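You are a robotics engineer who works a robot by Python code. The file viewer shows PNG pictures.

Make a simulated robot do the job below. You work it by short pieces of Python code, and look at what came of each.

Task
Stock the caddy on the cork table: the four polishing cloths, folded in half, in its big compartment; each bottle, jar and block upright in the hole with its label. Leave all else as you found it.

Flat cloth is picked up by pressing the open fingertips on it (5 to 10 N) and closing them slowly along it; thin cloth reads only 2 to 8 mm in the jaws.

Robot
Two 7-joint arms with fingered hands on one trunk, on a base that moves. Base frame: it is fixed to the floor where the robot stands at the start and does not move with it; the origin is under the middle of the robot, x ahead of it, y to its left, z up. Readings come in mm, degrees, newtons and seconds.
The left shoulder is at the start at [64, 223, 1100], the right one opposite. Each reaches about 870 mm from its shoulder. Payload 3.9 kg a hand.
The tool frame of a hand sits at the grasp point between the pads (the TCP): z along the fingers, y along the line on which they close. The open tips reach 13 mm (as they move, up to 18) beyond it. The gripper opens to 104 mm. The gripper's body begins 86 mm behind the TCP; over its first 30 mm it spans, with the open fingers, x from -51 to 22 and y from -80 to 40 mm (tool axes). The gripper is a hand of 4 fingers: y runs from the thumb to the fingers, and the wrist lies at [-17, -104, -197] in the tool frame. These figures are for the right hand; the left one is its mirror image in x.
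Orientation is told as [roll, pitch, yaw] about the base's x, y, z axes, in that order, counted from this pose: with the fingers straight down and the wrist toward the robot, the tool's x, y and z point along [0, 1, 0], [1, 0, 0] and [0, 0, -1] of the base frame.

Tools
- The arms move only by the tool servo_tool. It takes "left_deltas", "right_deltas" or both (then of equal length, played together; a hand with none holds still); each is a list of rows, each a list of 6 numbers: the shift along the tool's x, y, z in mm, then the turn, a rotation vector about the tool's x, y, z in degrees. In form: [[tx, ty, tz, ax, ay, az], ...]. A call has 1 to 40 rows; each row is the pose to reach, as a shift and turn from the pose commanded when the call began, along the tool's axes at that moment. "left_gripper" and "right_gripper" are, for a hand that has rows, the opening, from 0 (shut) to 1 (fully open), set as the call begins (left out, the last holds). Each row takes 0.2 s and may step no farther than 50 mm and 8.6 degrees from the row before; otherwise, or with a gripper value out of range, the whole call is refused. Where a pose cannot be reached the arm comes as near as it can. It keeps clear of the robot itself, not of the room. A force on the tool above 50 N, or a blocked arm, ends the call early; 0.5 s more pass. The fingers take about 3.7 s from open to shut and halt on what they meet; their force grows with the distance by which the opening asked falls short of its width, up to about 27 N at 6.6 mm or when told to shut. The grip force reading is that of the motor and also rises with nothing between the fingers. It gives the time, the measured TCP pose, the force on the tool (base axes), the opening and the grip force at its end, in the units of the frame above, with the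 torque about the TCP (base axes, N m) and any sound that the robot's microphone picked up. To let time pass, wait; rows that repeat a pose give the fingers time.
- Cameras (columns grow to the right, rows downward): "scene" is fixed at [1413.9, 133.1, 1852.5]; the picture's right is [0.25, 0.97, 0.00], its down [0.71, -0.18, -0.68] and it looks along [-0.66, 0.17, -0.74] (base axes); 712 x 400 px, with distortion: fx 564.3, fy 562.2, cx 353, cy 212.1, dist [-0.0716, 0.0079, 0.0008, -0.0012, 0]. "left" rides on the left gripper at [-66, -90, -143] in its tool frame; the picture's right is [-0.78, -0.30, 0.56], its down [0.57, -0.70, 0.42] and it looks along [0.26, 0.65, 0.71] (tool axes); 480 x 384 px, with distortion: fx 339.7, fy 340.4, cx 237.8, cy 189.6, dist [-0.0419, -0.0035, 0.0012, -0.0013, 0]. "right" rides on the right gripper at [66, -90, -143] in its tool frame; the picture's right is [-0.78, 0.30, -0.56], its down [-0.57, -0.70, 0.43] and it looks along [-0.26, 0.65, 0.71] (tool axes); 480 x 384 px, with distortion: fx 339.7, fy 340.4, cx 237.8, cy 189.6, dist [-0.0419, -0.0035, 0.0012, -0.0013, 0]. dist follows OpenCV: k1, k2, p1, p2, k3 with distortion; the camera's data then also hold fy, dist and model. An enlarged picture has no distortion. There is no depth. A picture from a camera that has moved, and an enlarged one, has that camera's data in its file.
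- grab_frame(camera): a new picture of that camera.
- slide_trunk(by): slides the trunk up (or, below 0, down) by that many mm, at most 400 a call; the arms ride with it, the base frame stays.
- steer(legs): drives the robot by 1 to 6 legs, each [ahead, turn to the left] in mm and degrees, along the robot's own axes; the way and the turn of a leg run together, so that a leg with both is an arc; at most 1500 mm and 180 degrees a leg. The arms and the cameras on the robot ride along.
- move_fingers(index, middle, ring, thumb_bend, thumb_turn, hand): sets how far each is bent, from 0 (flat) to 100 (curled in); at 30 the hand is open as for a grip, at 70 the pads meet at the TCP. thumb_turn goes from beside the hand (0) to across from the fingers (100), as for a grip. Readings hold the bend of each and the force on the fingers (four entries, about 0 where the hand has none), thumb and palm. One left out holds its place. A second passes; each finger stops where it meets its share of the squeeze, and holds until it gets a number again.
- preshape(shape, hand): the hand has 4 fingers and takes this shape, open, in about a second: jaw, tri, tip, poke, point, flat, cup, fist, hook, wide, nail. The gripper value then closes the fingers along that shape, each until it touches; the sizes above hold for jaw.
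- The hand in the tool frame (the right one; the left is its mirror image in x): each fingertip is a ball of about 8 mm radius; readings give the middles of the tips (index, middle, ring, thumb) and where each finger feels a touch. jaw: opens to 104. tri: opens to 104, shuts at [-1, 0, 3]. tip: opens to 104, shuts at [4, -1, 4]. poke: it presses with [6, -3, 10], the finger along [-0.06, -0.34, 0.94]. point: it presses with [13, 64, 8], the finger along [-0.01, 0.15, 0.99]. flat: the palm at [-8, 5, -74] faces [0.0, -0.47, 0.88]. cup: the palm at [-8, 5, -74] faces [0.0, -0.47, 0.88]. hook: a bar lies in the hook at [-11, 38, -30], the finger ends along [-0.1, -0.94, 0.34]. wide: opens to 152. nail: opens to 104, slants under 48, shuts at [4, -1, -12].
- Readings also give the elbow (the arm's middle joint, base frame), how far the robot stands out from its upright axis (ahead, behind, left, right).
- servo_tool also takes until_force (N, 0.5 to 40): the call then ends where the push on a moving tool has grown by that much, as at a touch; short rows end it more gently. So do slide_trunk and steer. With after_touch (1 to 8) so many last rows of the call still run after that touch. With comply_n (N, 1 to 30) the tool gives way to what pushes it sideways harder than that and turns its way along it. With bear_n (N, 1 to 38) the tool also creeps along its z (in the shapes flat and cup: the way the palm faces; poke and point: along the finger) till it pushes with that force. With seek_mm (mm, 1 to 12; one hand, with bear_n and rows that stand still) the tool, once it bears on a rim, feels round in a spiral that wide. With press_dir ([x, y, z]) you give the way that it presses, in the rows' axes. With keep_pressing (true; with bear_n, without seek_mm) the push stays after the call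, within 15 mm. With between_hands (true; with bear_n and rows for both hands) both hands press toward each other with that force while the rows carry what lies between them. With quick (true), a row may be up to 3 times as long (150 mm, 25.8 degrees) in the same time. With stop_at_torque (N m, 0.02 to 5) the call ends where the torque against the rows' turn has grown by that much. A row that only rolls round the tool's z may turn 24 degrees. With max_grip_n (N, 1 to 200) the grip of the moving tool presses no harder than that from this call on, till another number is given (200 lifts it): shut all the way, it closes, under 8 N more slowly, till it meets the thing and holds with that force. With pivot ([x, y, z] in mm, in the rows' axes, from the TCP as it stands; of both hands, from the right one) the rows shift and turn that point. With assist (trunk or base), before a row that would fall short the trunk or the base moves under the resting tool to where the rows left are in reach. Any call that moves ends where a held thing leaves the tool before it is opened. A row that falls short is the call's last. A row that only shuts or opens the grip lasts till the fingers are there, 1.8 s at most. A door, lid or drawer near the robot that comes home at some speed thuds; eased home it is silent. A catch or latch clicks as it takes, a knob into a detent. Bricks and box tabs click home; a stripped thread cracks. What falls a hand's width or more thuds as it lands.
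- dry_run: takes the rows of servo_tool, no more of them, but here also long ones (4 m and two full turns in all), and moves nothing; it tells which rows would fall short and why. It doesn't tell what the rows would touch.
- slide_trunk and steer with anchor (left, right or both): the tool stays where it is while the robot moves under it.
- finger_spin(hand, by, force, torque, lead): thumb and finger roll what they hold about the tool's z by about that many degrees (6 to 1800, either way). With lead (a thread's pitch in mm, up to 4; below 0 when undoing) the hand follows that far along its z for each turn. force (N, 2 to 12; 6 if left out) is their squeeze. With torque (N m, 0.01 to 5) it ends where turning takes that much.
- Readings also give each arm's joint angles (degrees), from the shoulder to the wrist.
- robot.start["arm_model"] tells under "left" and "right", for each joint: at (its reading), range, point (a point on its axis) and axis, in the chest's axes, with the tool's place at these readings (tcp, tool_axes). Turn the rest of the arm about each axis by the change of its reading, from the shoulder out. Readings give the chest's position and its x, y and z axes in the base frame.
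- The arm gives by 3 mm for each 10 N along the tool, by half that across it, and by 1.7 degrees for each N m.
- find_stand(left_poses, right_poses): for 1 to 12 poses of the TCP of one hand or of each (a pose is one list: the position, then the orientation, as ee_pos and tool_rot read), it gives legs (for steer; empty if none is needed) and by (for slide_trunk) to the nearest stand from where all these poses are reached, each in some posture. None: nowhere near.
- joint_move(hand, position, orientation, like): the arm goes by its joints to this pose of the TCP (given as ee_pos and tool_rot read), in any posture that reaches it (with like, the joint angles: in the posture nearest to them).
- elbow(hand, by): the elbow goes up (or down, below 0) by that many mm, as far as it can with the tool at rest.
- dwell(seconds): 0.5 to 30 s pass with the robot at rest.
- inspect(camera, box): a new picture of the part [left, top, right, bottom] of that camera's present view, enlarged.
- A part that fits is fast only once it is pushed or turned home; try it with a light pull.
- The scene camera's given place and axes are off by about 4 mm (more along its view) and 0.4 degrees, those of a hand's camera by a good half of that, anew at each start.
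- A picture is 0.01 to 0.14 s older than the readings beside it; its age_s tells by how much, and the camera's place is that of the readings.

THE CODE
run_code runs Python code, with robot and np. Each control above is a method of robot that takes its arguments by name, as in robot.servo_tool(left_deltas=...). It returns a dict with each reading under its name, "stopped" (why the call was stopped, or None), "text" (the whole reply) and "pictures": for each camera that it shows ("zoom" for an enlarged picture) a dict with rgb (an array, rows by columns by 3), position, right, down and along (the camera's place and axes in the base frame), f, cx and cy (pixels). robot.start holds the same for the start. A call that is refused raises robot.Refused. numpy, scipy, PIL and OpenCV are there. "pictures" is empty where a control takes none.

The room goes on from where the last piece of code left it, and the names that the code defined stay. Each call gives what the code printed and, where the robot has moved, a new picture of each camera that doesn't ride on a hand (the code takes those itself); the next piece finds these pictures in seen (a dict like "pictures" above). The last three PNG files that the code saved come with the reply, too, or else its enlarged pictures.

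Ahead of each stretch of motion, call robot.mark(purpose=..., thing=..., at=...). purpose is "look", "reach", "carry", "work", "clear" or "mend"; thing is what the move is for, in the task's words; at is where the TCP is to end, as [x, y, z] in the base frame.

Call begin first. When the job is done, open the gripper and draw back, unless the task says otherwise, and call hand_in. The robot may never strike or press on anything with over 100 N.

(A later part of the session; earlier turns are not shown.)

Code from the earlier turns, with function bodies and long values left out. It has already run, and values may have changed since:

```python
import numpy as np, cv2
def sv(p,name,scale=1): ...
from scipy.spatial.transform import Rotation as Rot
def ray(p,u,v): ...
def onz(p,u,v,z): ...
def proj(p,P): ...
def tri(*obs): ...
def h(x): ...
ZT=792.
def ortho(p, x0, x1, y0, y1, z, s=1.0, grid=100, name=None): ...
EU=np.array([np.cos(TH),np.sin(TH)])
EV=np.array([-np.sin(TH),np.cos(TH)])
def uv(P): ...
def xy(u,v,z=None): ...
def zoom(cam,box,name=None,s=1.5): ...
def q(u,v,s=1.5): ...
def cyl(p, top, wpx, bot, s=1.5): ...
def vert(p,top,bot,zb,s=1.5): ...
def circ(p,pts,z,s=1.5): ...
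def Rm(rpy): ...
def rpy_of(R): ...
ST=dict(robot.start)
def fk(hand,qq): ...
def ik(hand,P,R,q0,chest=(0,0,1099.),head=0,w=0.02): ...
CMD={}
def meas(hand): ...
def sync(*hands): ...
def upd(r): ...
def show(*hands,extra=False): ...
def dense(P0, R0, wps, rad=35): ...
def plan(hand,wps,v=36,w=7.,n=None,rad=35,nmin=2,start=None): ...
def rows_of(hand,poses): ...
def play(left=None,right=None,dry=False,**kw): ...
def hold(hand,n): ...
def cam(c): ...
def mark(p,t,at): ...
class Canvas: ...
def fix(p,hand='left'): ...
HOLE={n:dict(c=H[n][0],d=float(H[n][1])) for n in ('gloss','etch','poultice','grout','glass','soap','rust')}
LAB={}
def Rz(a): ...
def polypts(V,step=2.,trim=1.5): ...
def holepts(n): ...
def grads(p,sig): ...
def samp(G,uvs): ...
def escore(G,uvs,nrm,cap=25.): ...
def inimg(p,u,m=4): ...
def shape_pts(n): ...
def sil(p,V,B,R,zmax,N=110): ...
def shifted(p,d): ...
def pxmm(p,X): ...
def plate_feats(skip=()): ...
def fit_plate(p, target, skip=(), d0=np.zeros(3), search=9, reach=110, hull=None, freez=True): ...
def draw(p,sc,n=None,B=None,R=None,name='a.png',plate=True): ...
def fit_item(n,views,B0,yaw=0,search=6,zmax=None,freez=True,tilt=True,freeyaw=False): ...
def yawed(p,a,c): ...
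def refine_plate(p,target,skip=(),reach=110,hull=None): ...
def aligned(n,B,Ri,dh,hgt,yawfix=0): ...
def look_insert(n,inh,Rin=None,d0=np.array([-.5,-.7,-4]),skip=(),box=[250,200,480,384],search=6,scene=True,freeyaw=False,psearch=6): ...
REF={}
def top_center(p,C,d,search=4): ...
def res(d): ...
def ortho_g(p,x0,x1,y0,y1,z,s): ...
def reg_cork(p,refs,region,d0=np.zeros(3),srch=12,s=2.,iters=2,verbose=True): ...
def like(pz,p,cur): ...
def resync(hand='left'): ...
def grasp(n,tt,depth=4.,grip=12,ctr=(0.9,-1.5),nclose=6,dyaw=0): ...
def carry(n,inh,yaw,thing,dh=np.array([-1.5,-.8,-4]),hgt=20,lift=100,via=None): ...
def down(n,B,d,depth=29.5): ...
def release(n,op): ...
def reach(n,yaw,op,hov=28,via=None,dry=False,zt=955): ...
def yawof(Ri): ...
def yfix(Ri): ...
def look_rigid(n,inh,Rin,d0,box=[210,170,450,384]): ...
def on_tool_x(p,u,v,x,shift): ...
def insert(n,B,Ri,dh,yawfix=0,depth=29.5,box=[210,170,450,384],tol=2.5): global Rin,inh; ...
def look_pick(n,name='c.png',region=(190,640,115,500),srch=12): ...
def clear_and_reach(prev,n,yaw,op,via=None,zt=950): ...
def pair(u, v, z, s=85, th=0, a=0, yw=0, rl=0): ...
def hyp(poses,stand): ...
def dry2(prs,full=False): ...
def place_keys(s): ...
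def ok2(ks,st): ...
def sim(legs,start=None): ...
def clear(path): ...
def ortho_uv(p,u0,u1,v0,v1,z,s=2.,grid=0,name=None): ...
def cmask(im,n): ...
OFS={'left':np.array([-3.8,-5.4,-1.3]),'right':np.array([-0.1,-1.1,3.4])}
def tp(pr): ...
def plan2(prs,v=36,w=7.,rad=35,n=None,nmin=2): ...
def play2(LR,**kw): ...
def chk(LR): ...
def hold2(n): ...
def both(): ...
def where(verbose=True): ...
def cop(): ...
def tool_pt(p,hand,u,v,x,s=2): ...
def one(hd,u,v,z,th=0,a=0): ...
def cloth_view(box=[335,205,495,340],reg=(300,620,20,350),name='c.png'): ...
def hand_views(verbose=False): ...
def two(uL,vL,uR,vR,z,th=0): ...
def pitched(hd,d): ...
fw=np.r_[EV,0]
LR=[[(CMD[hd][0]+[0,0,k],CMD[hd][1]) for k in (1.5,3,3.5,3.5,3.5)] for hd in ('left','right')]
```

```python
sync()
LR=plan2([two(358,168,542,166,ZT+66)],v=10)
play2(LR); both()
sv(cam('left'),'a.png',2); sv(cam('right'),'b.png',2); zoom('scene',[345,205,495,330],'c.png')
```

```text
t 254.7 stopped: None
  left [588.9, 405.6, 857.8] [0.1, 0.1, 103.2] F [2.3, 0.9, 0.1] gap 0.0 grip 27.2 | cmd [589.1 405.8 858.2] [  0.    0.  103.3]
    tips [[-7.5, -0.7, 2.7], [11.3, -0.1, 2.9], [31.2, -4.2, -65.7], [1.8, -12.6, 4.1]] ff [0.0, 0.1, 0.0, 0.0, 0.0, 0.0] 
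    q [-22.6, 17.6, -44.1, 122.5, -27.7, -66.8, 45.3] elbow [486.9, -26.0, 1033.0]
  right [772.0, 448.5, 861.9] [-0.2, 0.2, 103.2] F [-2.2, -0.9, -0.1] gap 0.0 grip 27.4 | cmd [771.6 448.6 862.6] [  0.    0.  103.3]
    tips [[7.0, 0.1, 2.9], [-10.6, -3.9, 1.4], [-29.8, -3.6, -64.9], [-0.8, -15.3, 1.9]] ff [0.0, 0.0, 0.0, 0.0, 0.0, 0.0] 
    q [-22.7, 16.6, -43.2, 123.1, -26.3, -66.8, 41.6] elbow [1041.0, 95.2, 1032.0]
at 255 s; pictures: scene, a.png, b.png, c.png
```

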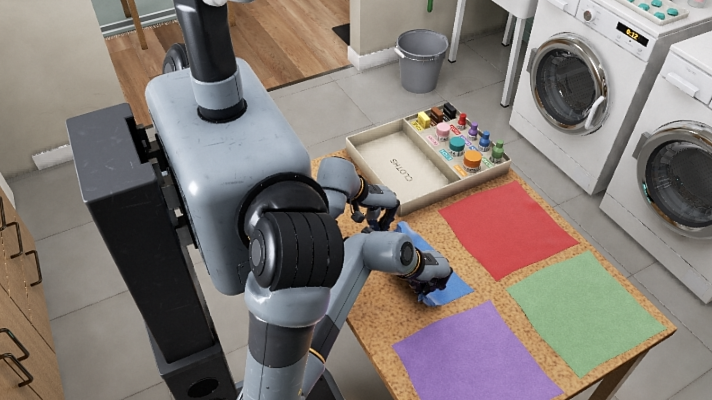

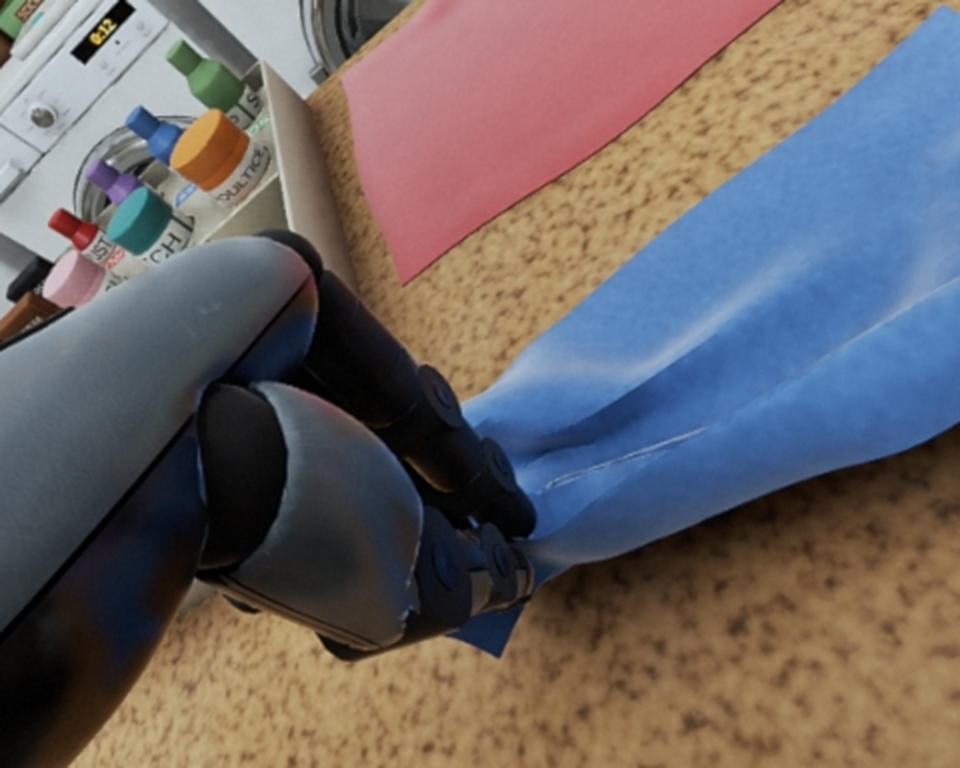

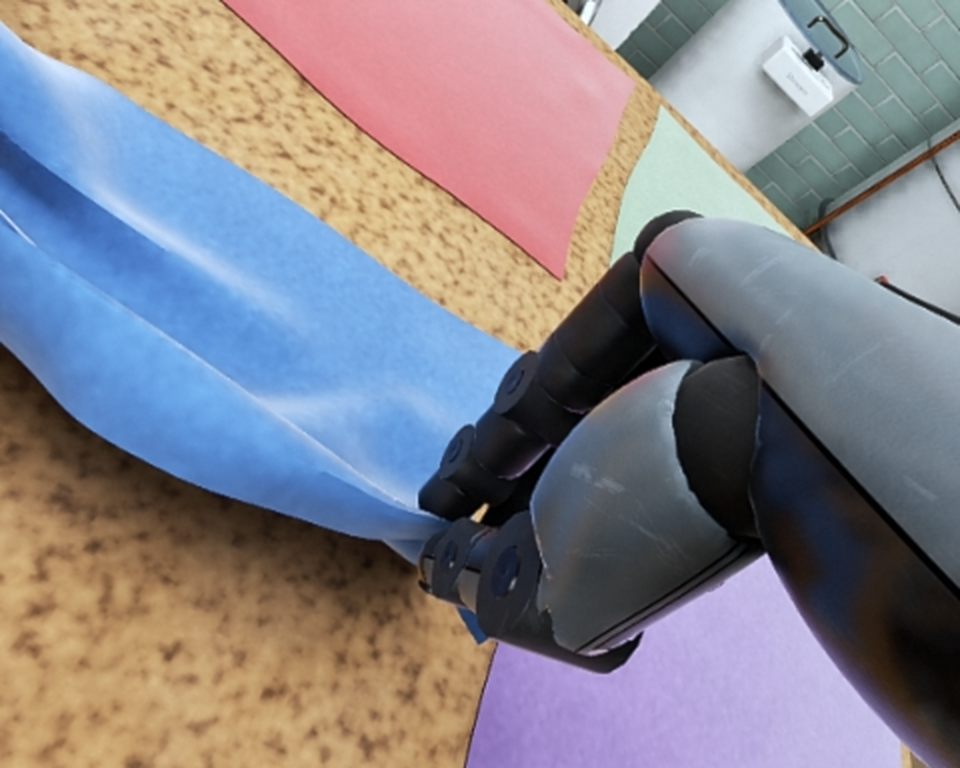

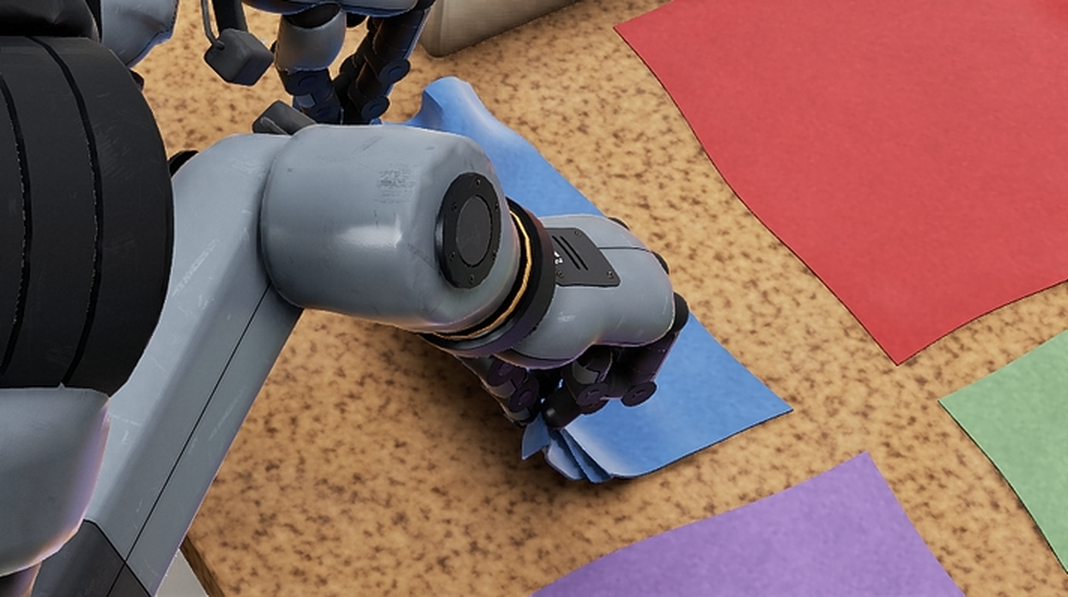

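```python
S_=90.5
def rigid(keys,v=30,w=7.,rad=40,s=None,n=None):
    # keys: (u,v,z,th); both hands follow one path
    s=s or S_; LRk=[tp(pair(k[0],k[1],k[2],s,k[3] if len(k)>3 else 0,a=k[4] if len(k)>4 else 0)) for k in keys]
    return plan2(LRk,v=v,w=w,rad=rad,n=n)
LR=rigid([(450,215,ZT+170),(440,270,ZT+305),(152,305,ZT+305)],v=26,rad=60); print(len(LR[0]))
if chk(LR): play2(LR); both()
sv(cam('left'),'a.png',2); sv(cam('right'),'b.png',2); zoom('scene',[330,70,510,230],'c.png')
```

```text
24
t 259.9 stopped: None
  left [268.4, 471.4, 1097.2] [0.1, 0.1, 103.2] F [0.3, 0.2, 0.3] gap 0.0 grip 26.8 | cmd [ 269.   470.9 1097.2] [  0.    0.  103.3]
    tips [[-7.5, -0.7, 2.7], [11.3, -0.1, 2.9], [31.2, -4.2, -65.7], [1.8, -12.6, 4.1]] ff [0.0, 0.1, 0.0, 0.0, 0.0, 0.1] 
    q [10.9, 23.9, 18.4, 125.2, 27.4, -102.7, 2.7] elbow [389.1, 142.0, 1050.0]
  right [447.9, 514.0, 1100.8] [0.0, 0.1, 103.2] F [0.1, -0.3, -0.3] gap 0.0 grip 26.9 | cmd [ 448.1  515.  1101.6] [  0.    0.  103.3]
    tips [[7.0, 0.1, 2.9], [-10.6, -3.9, 1.4], [-29.8, -3.6, -64.9], [-0.8, -15.3, 1.9]] ff [0.1, 0.0, 0.1, 0.1, 0.1, 0.1] 
    q [80.7, 7.9, -73.1, 91.4, 41.6, -95.0, 94.5] elbow [835.1, 456.9, 1258.8]
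at 261 s; pictures: scene, a.png, b.png, c.png
```

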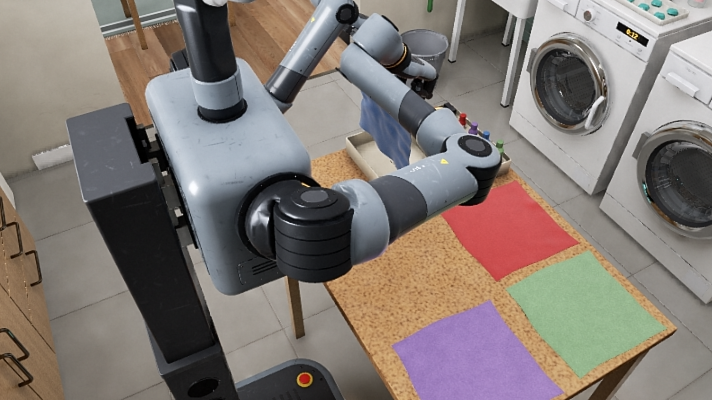

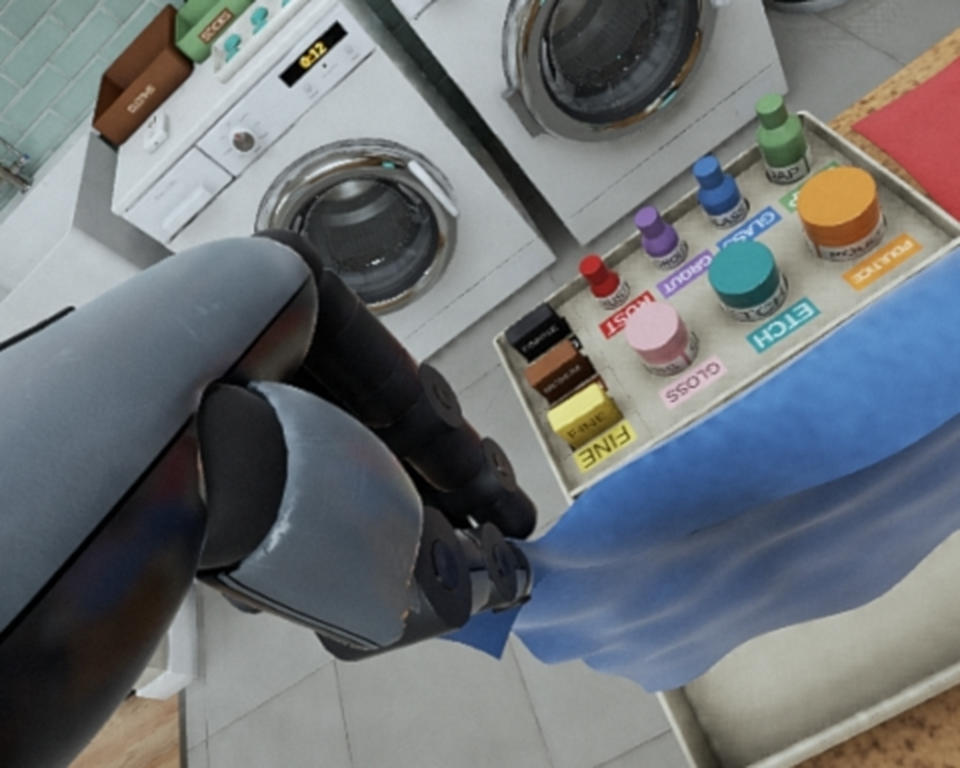

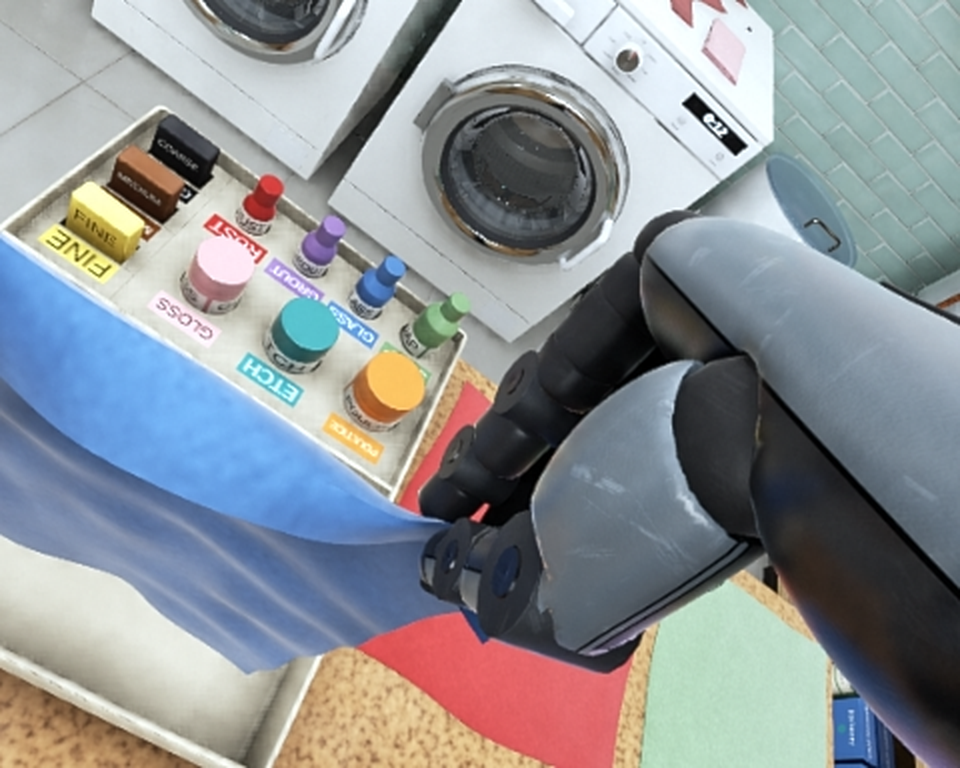

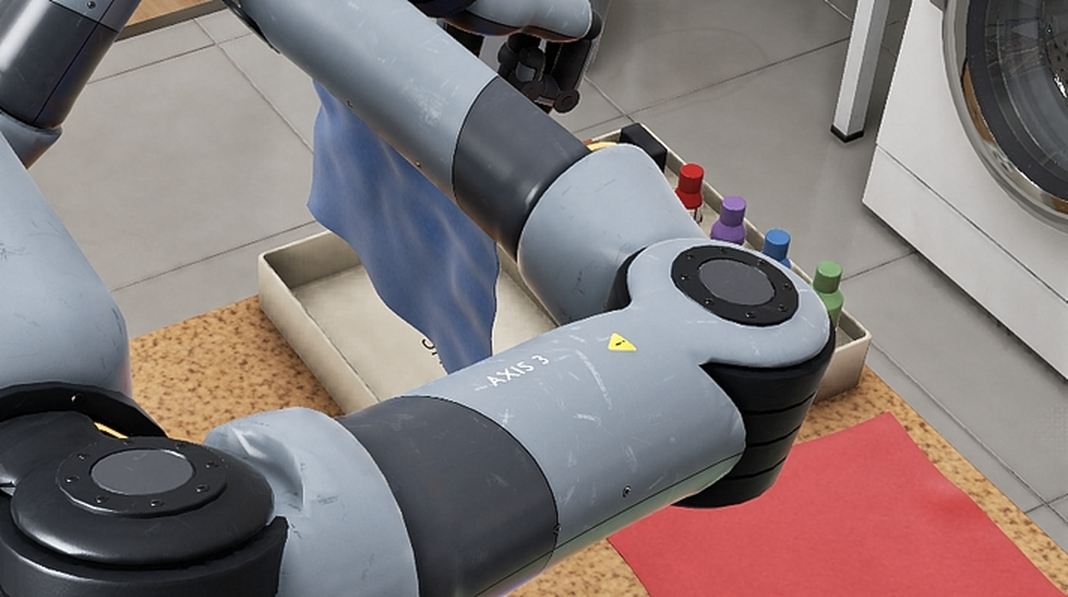

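```python
zc=REF['caddy']
RIM={k:uv(onz(zc,*q(*a),843)) for k,a in dict(nl=(124,203),nr=(388,522),dl=(401,107),dr=(683,403),fl=(625,30),fr=(929,307)).items()}; print(RIM)
FLO={k:uv(onz(zc,*q(*a),800)) for k,a in dict(dl=(397,166),dr=(635,420),nl=(165,245)).items()}; print(FLO)
def reg_plate(hd):
    p=fix(cam(hd),hd); d,s=fit_plate(p,'etch',skip=list(HOLE),d0=-OFS[hd],search=7.5,reach=200); v,x,s=refine_plate(shifted(p,d),'etch',skip=list(HOLE),reach=200); print(hd,'shift',d,x,s); return v,d
def rim_overlay(v,name,sc=2):
    c=Canvas(v,sc); pts=[RIM[k] for k in ('nl','nr','dr','dl')]; c.poly(polypts(np.array([xy(*p,843) for p in pts]),8,0)[0],(255,255,0))
    for m in LAB: c.poly(LAB[m],(255,0,255))
    c.save(name)
vL,dL=reg_plate('left'); vR,dR=reg_plate('right'); rim_overlay(vL,'a.png'); rim_overlay(vR,'b.png')
zs=zoom('scene',[330,70,510,230])
X,e=tri((vL,h(654),h(692)),(zs,*q(309,208))); print('left lower corner',uv(X),X[2],e)
for z in (860,880): print('right lower corner at z',z,uv(onz(vR,h(247),h(673),z)),' left',uv(onz(vL,h(654),h(692),z)))
```

```text
{'nl': array([ 13.1, 254.6]), 'nr': array([296.1, 259.2]), 'dl': array([ 10.5, 438.3]), 'dr': array([293.3, 440.8]), 'fl': array([  8.7, 597. ]), 'fr': array([292.9, 602.7])}
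{'dl': array([ 11.8, 438. ]), 'dr': array([258.1, 441.1]), 'nl': array([ 11.5, 281.7])}
left shift [ 0.8  4.  -0.8] [0.2 0.2 1.2 1.1] 0.34
right shift [-2.6 -2.9 -5.1] [ 0.1  0.4 -0.1  0.8] 0.37
left lower corner [ 17.8 294.3] 878.9173068990372 [3.4, 3.4]
right lower corner at z 860 [262.2 295. ]  left [ 13.3 301.6]
right lower corner at z 880 [257.7 290.5]  left [ 19.6 297.2]
at 261 s; pictures: a.png, b.png
```

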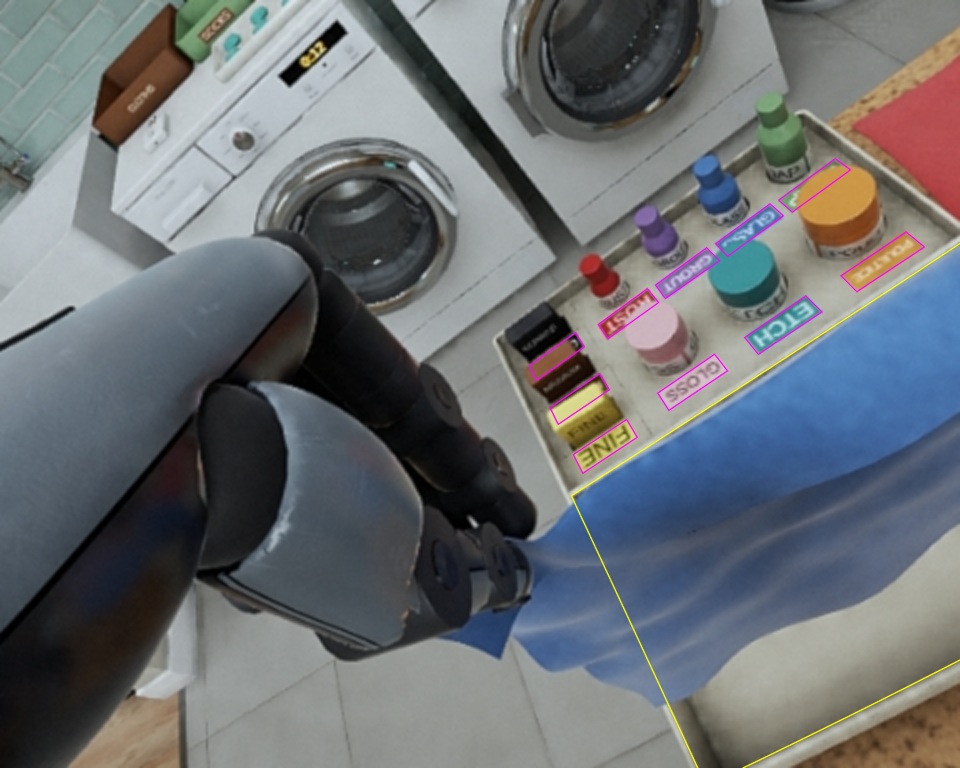

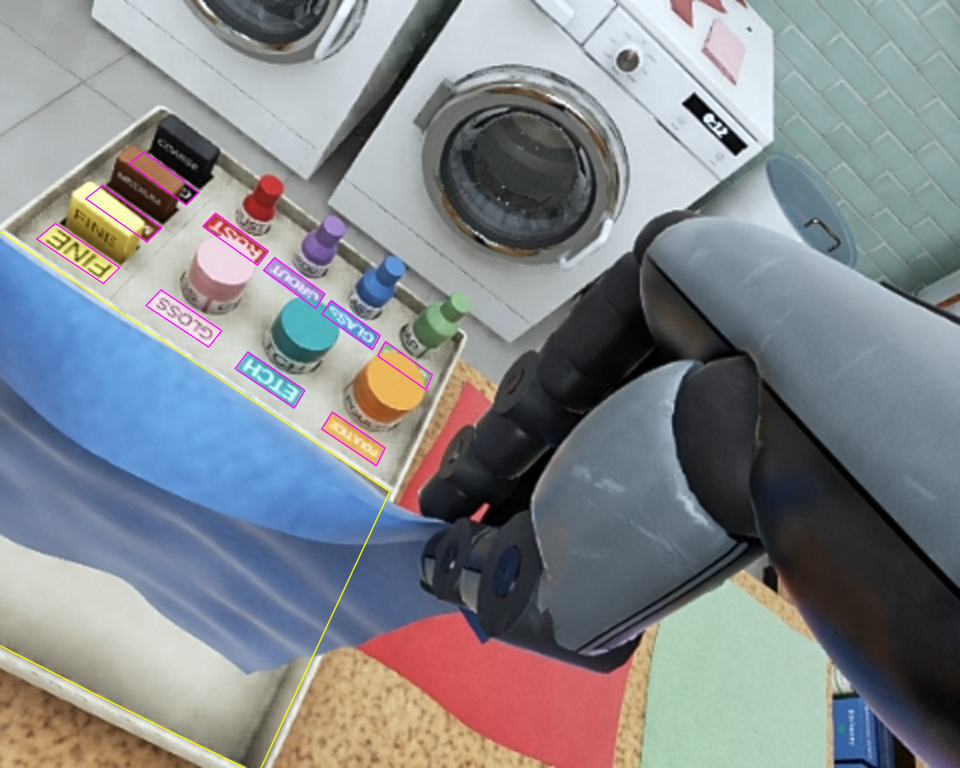

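```python
OFS['left']=np.array([-1.5,-4.0,0.5]); OFS['right']=np.array([1.5,1.0,5.])
FL=797.
keys=[(165,294,FL+262),(165,294,FL+228),(165,312,FL+208),(163,424,FL+98)]
LR=rigid(keys,v=15,rad=14); print(len(LR[0]))
mark('work','blue polishing cloth',xy(163,424,FL+98))
if chk(LR): play2(LR); both()
sv(cam('left'),'a.png',2); sv(cam('right'),'b.png',2); zoom('scene',[335,95,485,220],'c.png')
```

```text
21
t 265.2 stopped: None
  left [252.1, 589.5, 895.1] [0.4, 0.1, 103.2] F [-0.1, 0.2, 0.3] gap 0.0 grip 27.2 | cmd [253.1 589.5 895.5] [  0.    0.  103.3]
    tips [[-7.5, -0.7, 2.7], [11.3, -0.1, 2.9], [31.2, -4.2, -65.7], [1.8, -12.6, 4.1]] ff [0.0, 0.0, 0.0, 0.1, 0.1, 0.0] 
    q [15.6, 18.7, 6.0, 85.7, 18.1, -65.7, -1.9] elbow [416.3, 175.2, 1046.2]
  right [431.7, 635.4, 898.8] [0.0, 0.1, 103.3] F [0.1, -0.4, -0.1] gap 0.0 grip 27.1 | cmd [432.3 636.1 900. ] [  0.    0.  103.3]
    tips [[7.0, 0.1, 2.9], [-10.6, -3.9, 1.4], [-29.8, -3.6, -64.9], [-0.8, -15.3, 1.9]] ff [0.0, 0.0, 0.0, 0.1, 0.0, 0.0] 
    q [77.0, -9.3, -99.3, 41.2, 49.3, -54.4, 88.7] elbow [776.0, 403.1, 1211.9]
at 265 s; pictures: scene, a.png, b.png, c.png
```

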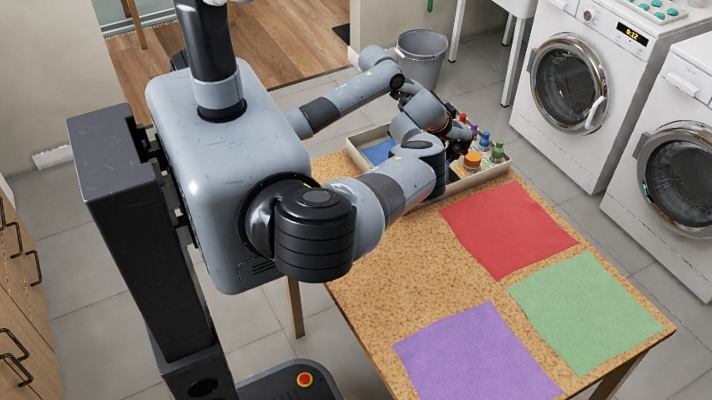

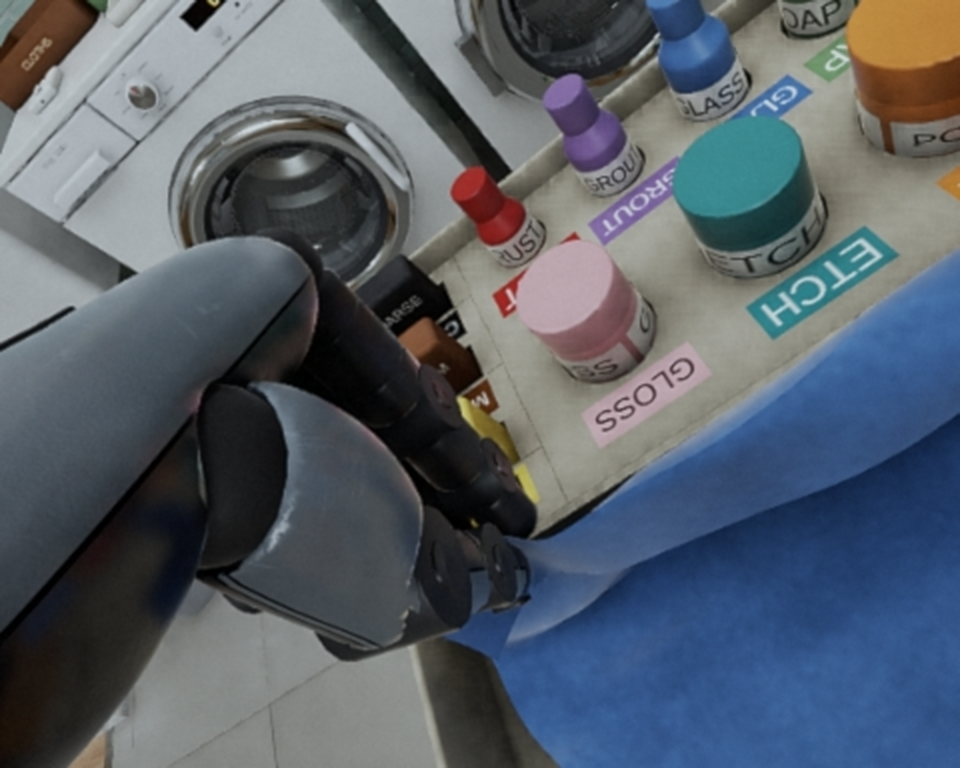

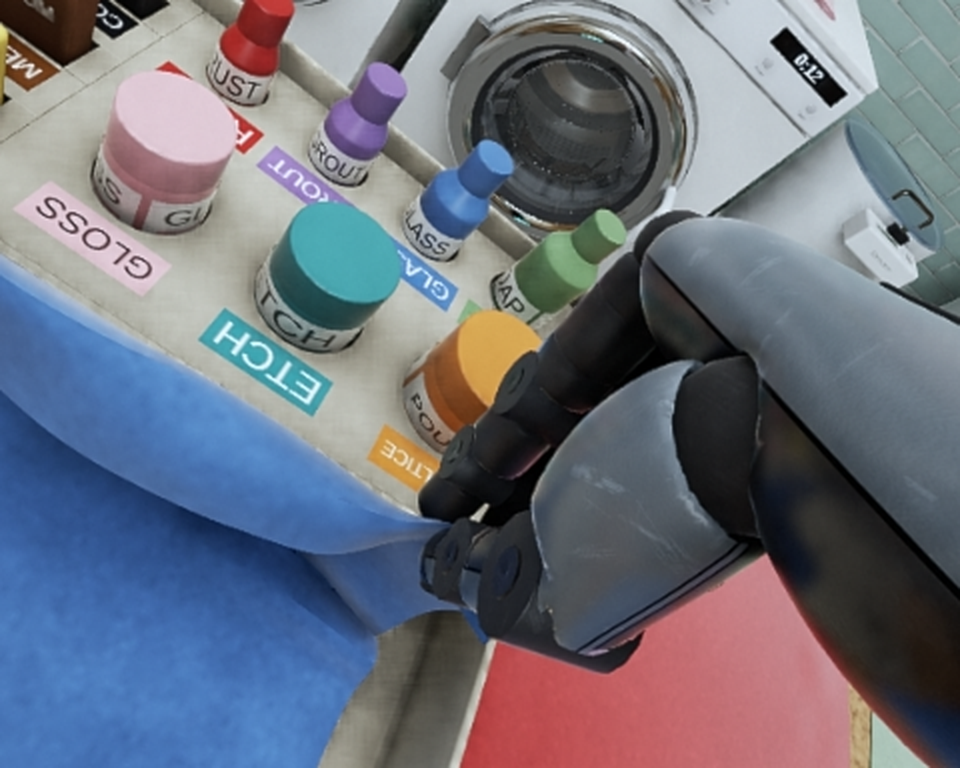

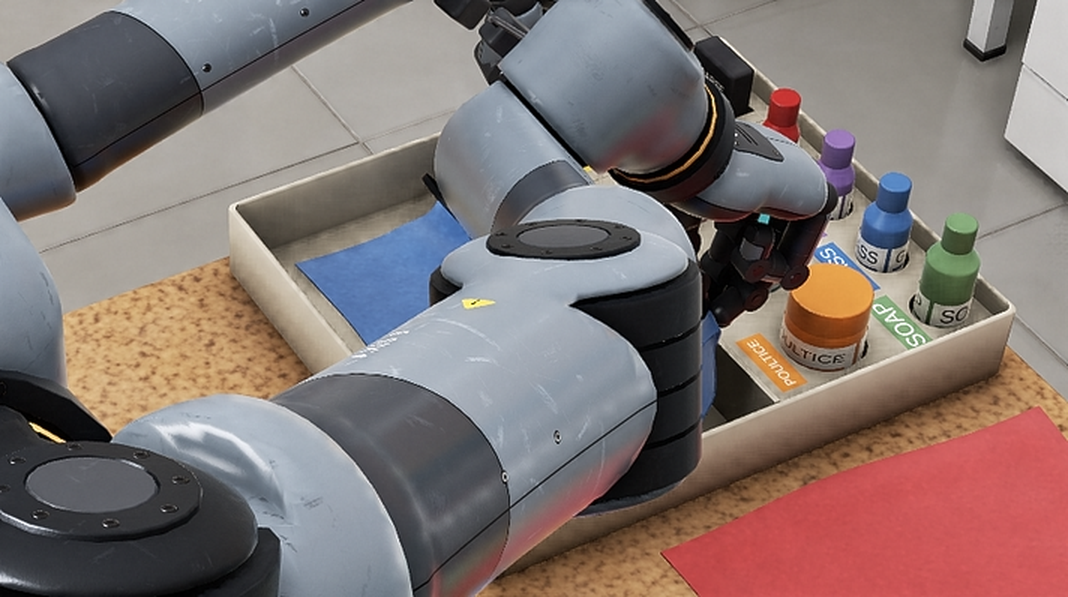

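```python
zs=zoom('scene',[335,95,485,220])
for a in [(296,265),(365,345),(437,203)]: print(a,uv(onz(zs,*q(*a),798)))
vL,dL=reg_plate('left'); vR,dR=reg_plate('right')
ortho_uv(vL,0,310,250,460,798,2.5,25,'a.png'); ortho_uv(vR,0,310,250,460,798,2.5,25,'b.png')
for hd,d in (('left',dL),('right',dR)): print(hd,uv(meas(hd)[0]+d),meas(hd)[0][2]+d[2])
```

```text
(296, 265) [ 28.3 286.9]
(365, 345) [109.2 289.4]
(437, 203) [ 17.4 390.9]
left shift [ 2.   1.4 -0.3] [-0.5  1.7 -0.4  1.2] 0.25
right shift [-4.5 -2.  -5.3] [-0.   0.3  0.   0.6] 0.32
left [ 71.4 421.6] 894.7511587376529
right [249.7 423.1] 893.5039953846897
at 265 s; pictures: a.png, b.png
```

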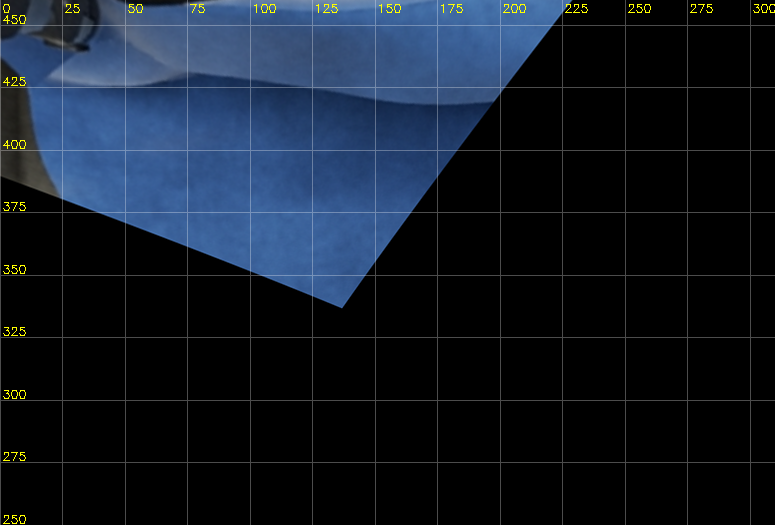

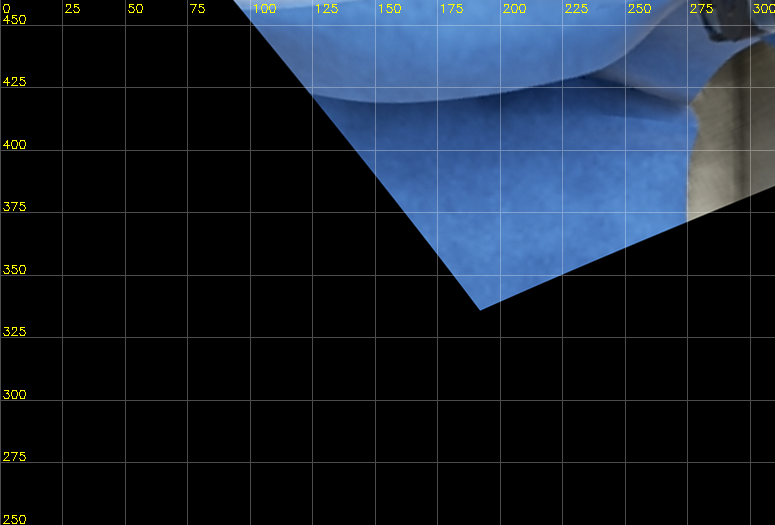

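```python
OFS['left']=np.array([-1.7,-2.8,0.4]); OFS['right']=np.array([4.0,1.8,5.2])
keys=[(158,398,FL+97),(155,365,FL+72),(152.5,334,FL+26)]
LR=rigid(keys,v=12,rad=30,s=90); print(len(LR[0]))
mark('work','blue polishing cloth',xy(152.5,334,FL+26))
if chk(LR): play2(LR); both()
sv(cam('left'),'a.png',2); sv(cam('right'),'b.png',2); zoom('scene',[335,95,485,220],'c.png')
```

```text
14
t 268.7 stopped: None
  left [262.0, 500.8, 826.4] [0.4, -0.1, 103.0] F [-0.1, 0.0, 6.0] gap 0.0 grip 27.4 | cmd [263.9 500.8 823.4] [  0.    0.  103.3]
    tips [[-7.5, -0.7, 2.7], [11.0, -1.0, 3.3], [31.2, -4.2, -65.7], [1.8, -12.6, 4.1]] ff [0.1, 0.1, 0.0, 0.1, 0.0, 0.1] 
    q [-0.9, 15.5, 7.0, 94.7, 18.8, -58.6, -6.0] elbow [443.1, 92.1, 1022.1]
  right [445.2, 545.0, 827.7] [0.0, 0.1, 103.3] F [-1.3, -0.8, 0.0] gap 0.0 grip 26.8 | cmd [444.8 546.8 828.2] [  0.    0.  103.3]
    tips [[7.0, 0.1, 2.9], [-10.6, -3.9, 1.4], [-29.8, -3.6, -64.9], [-0.8, -15.3, 1.9]] ff [0.1, 0.0, 0.0, 0.0, 0.0, 0.1] 
    q [69.4, -7.2, -105.4, 55.1, 36.6, -59.5, 105.4] elbow [796.9, 401.1, 1178.1]
at 269 s; pictures: scene, a.png, b.png, c.png
```

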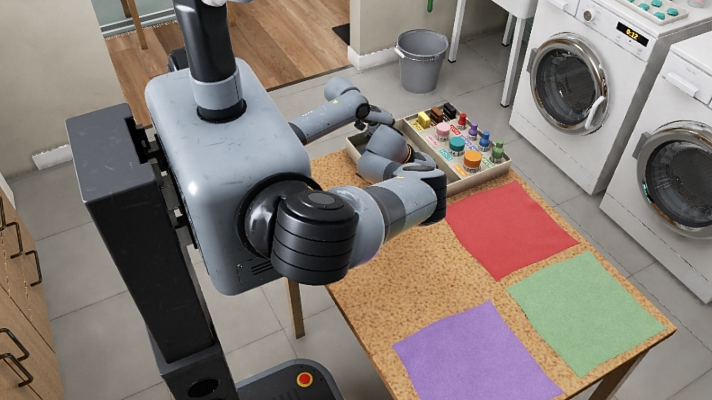

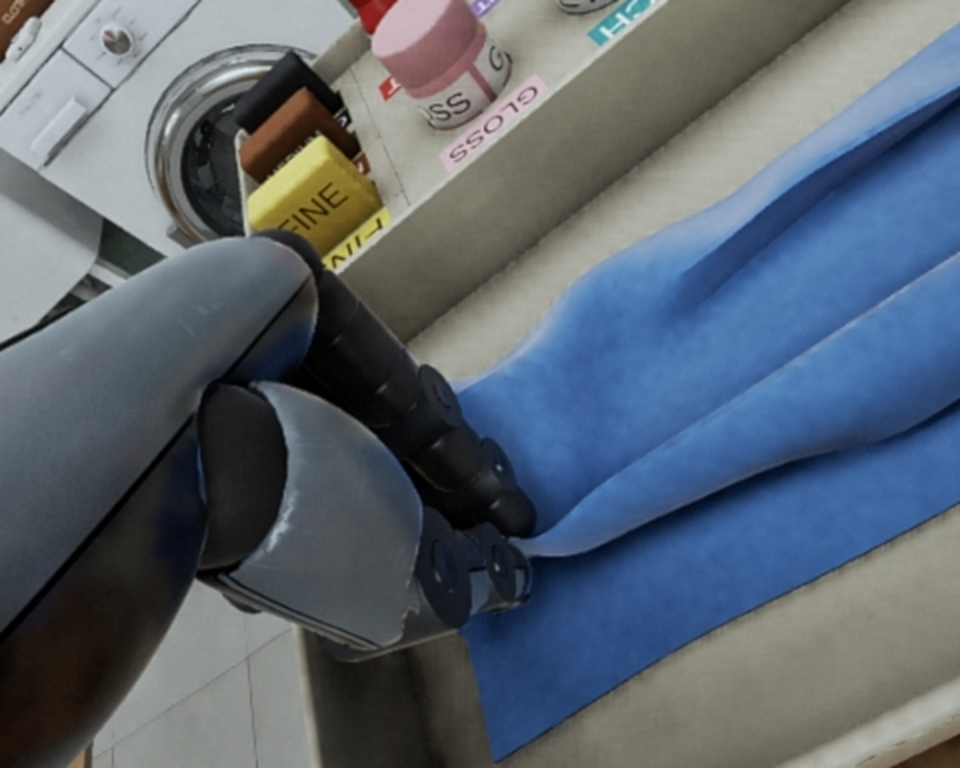

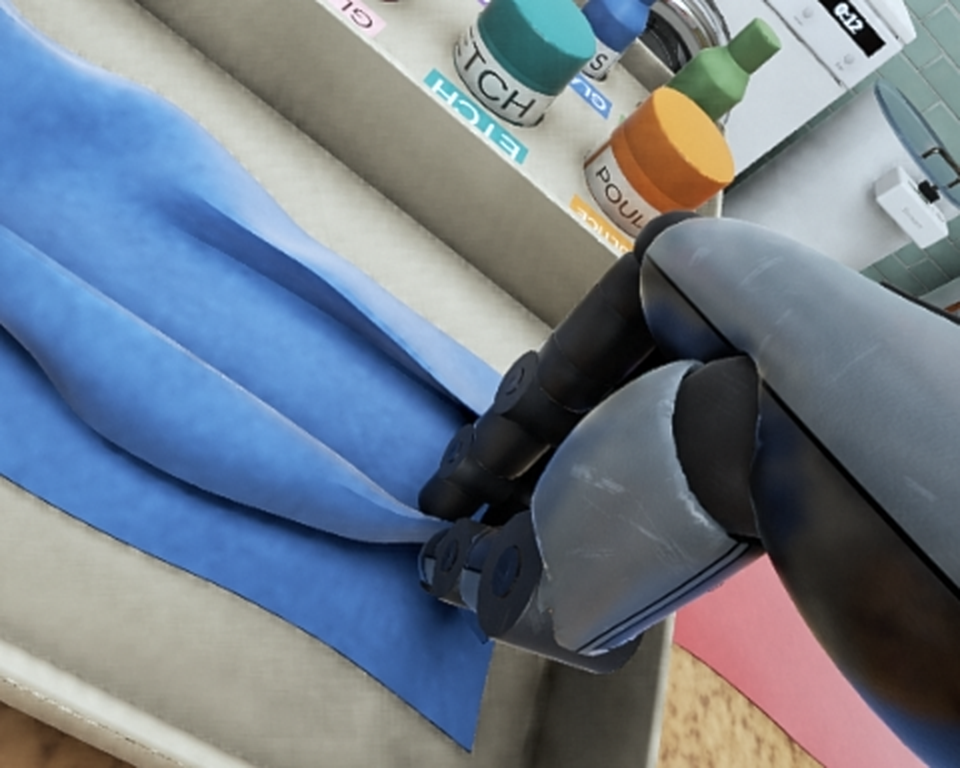

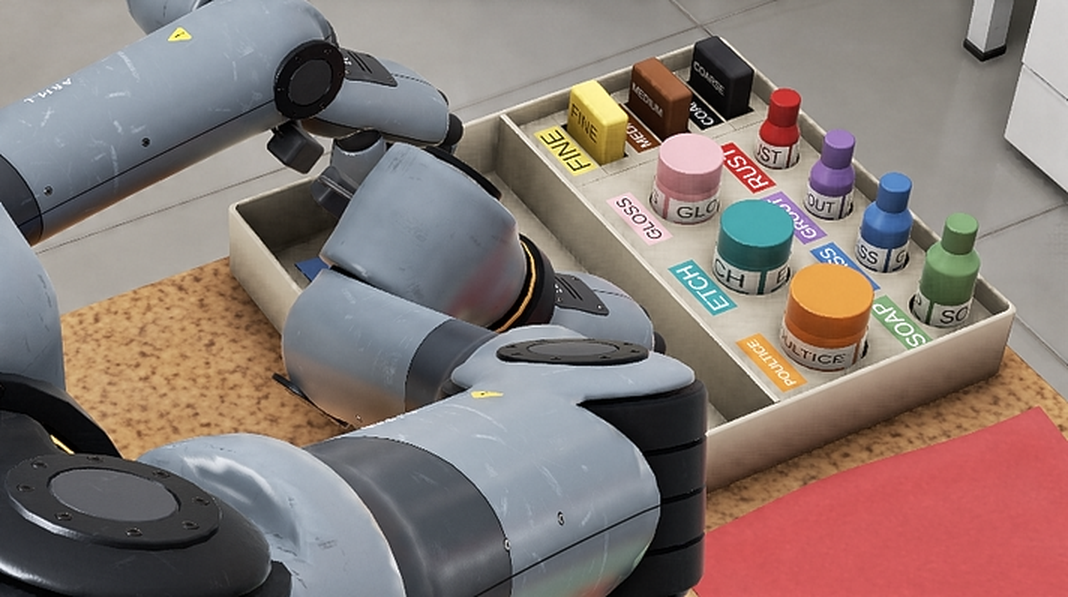

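```python
import inspect as _i
pl=cam('left'); pr=cam('right')
sv(pl,'l.png',2); sv(pr,'r.png',2)
ps=cam('scene'); sv(ps,'s.png',2)
```

```text
at 269 s; pictures: l.png, r.png, s.png
```

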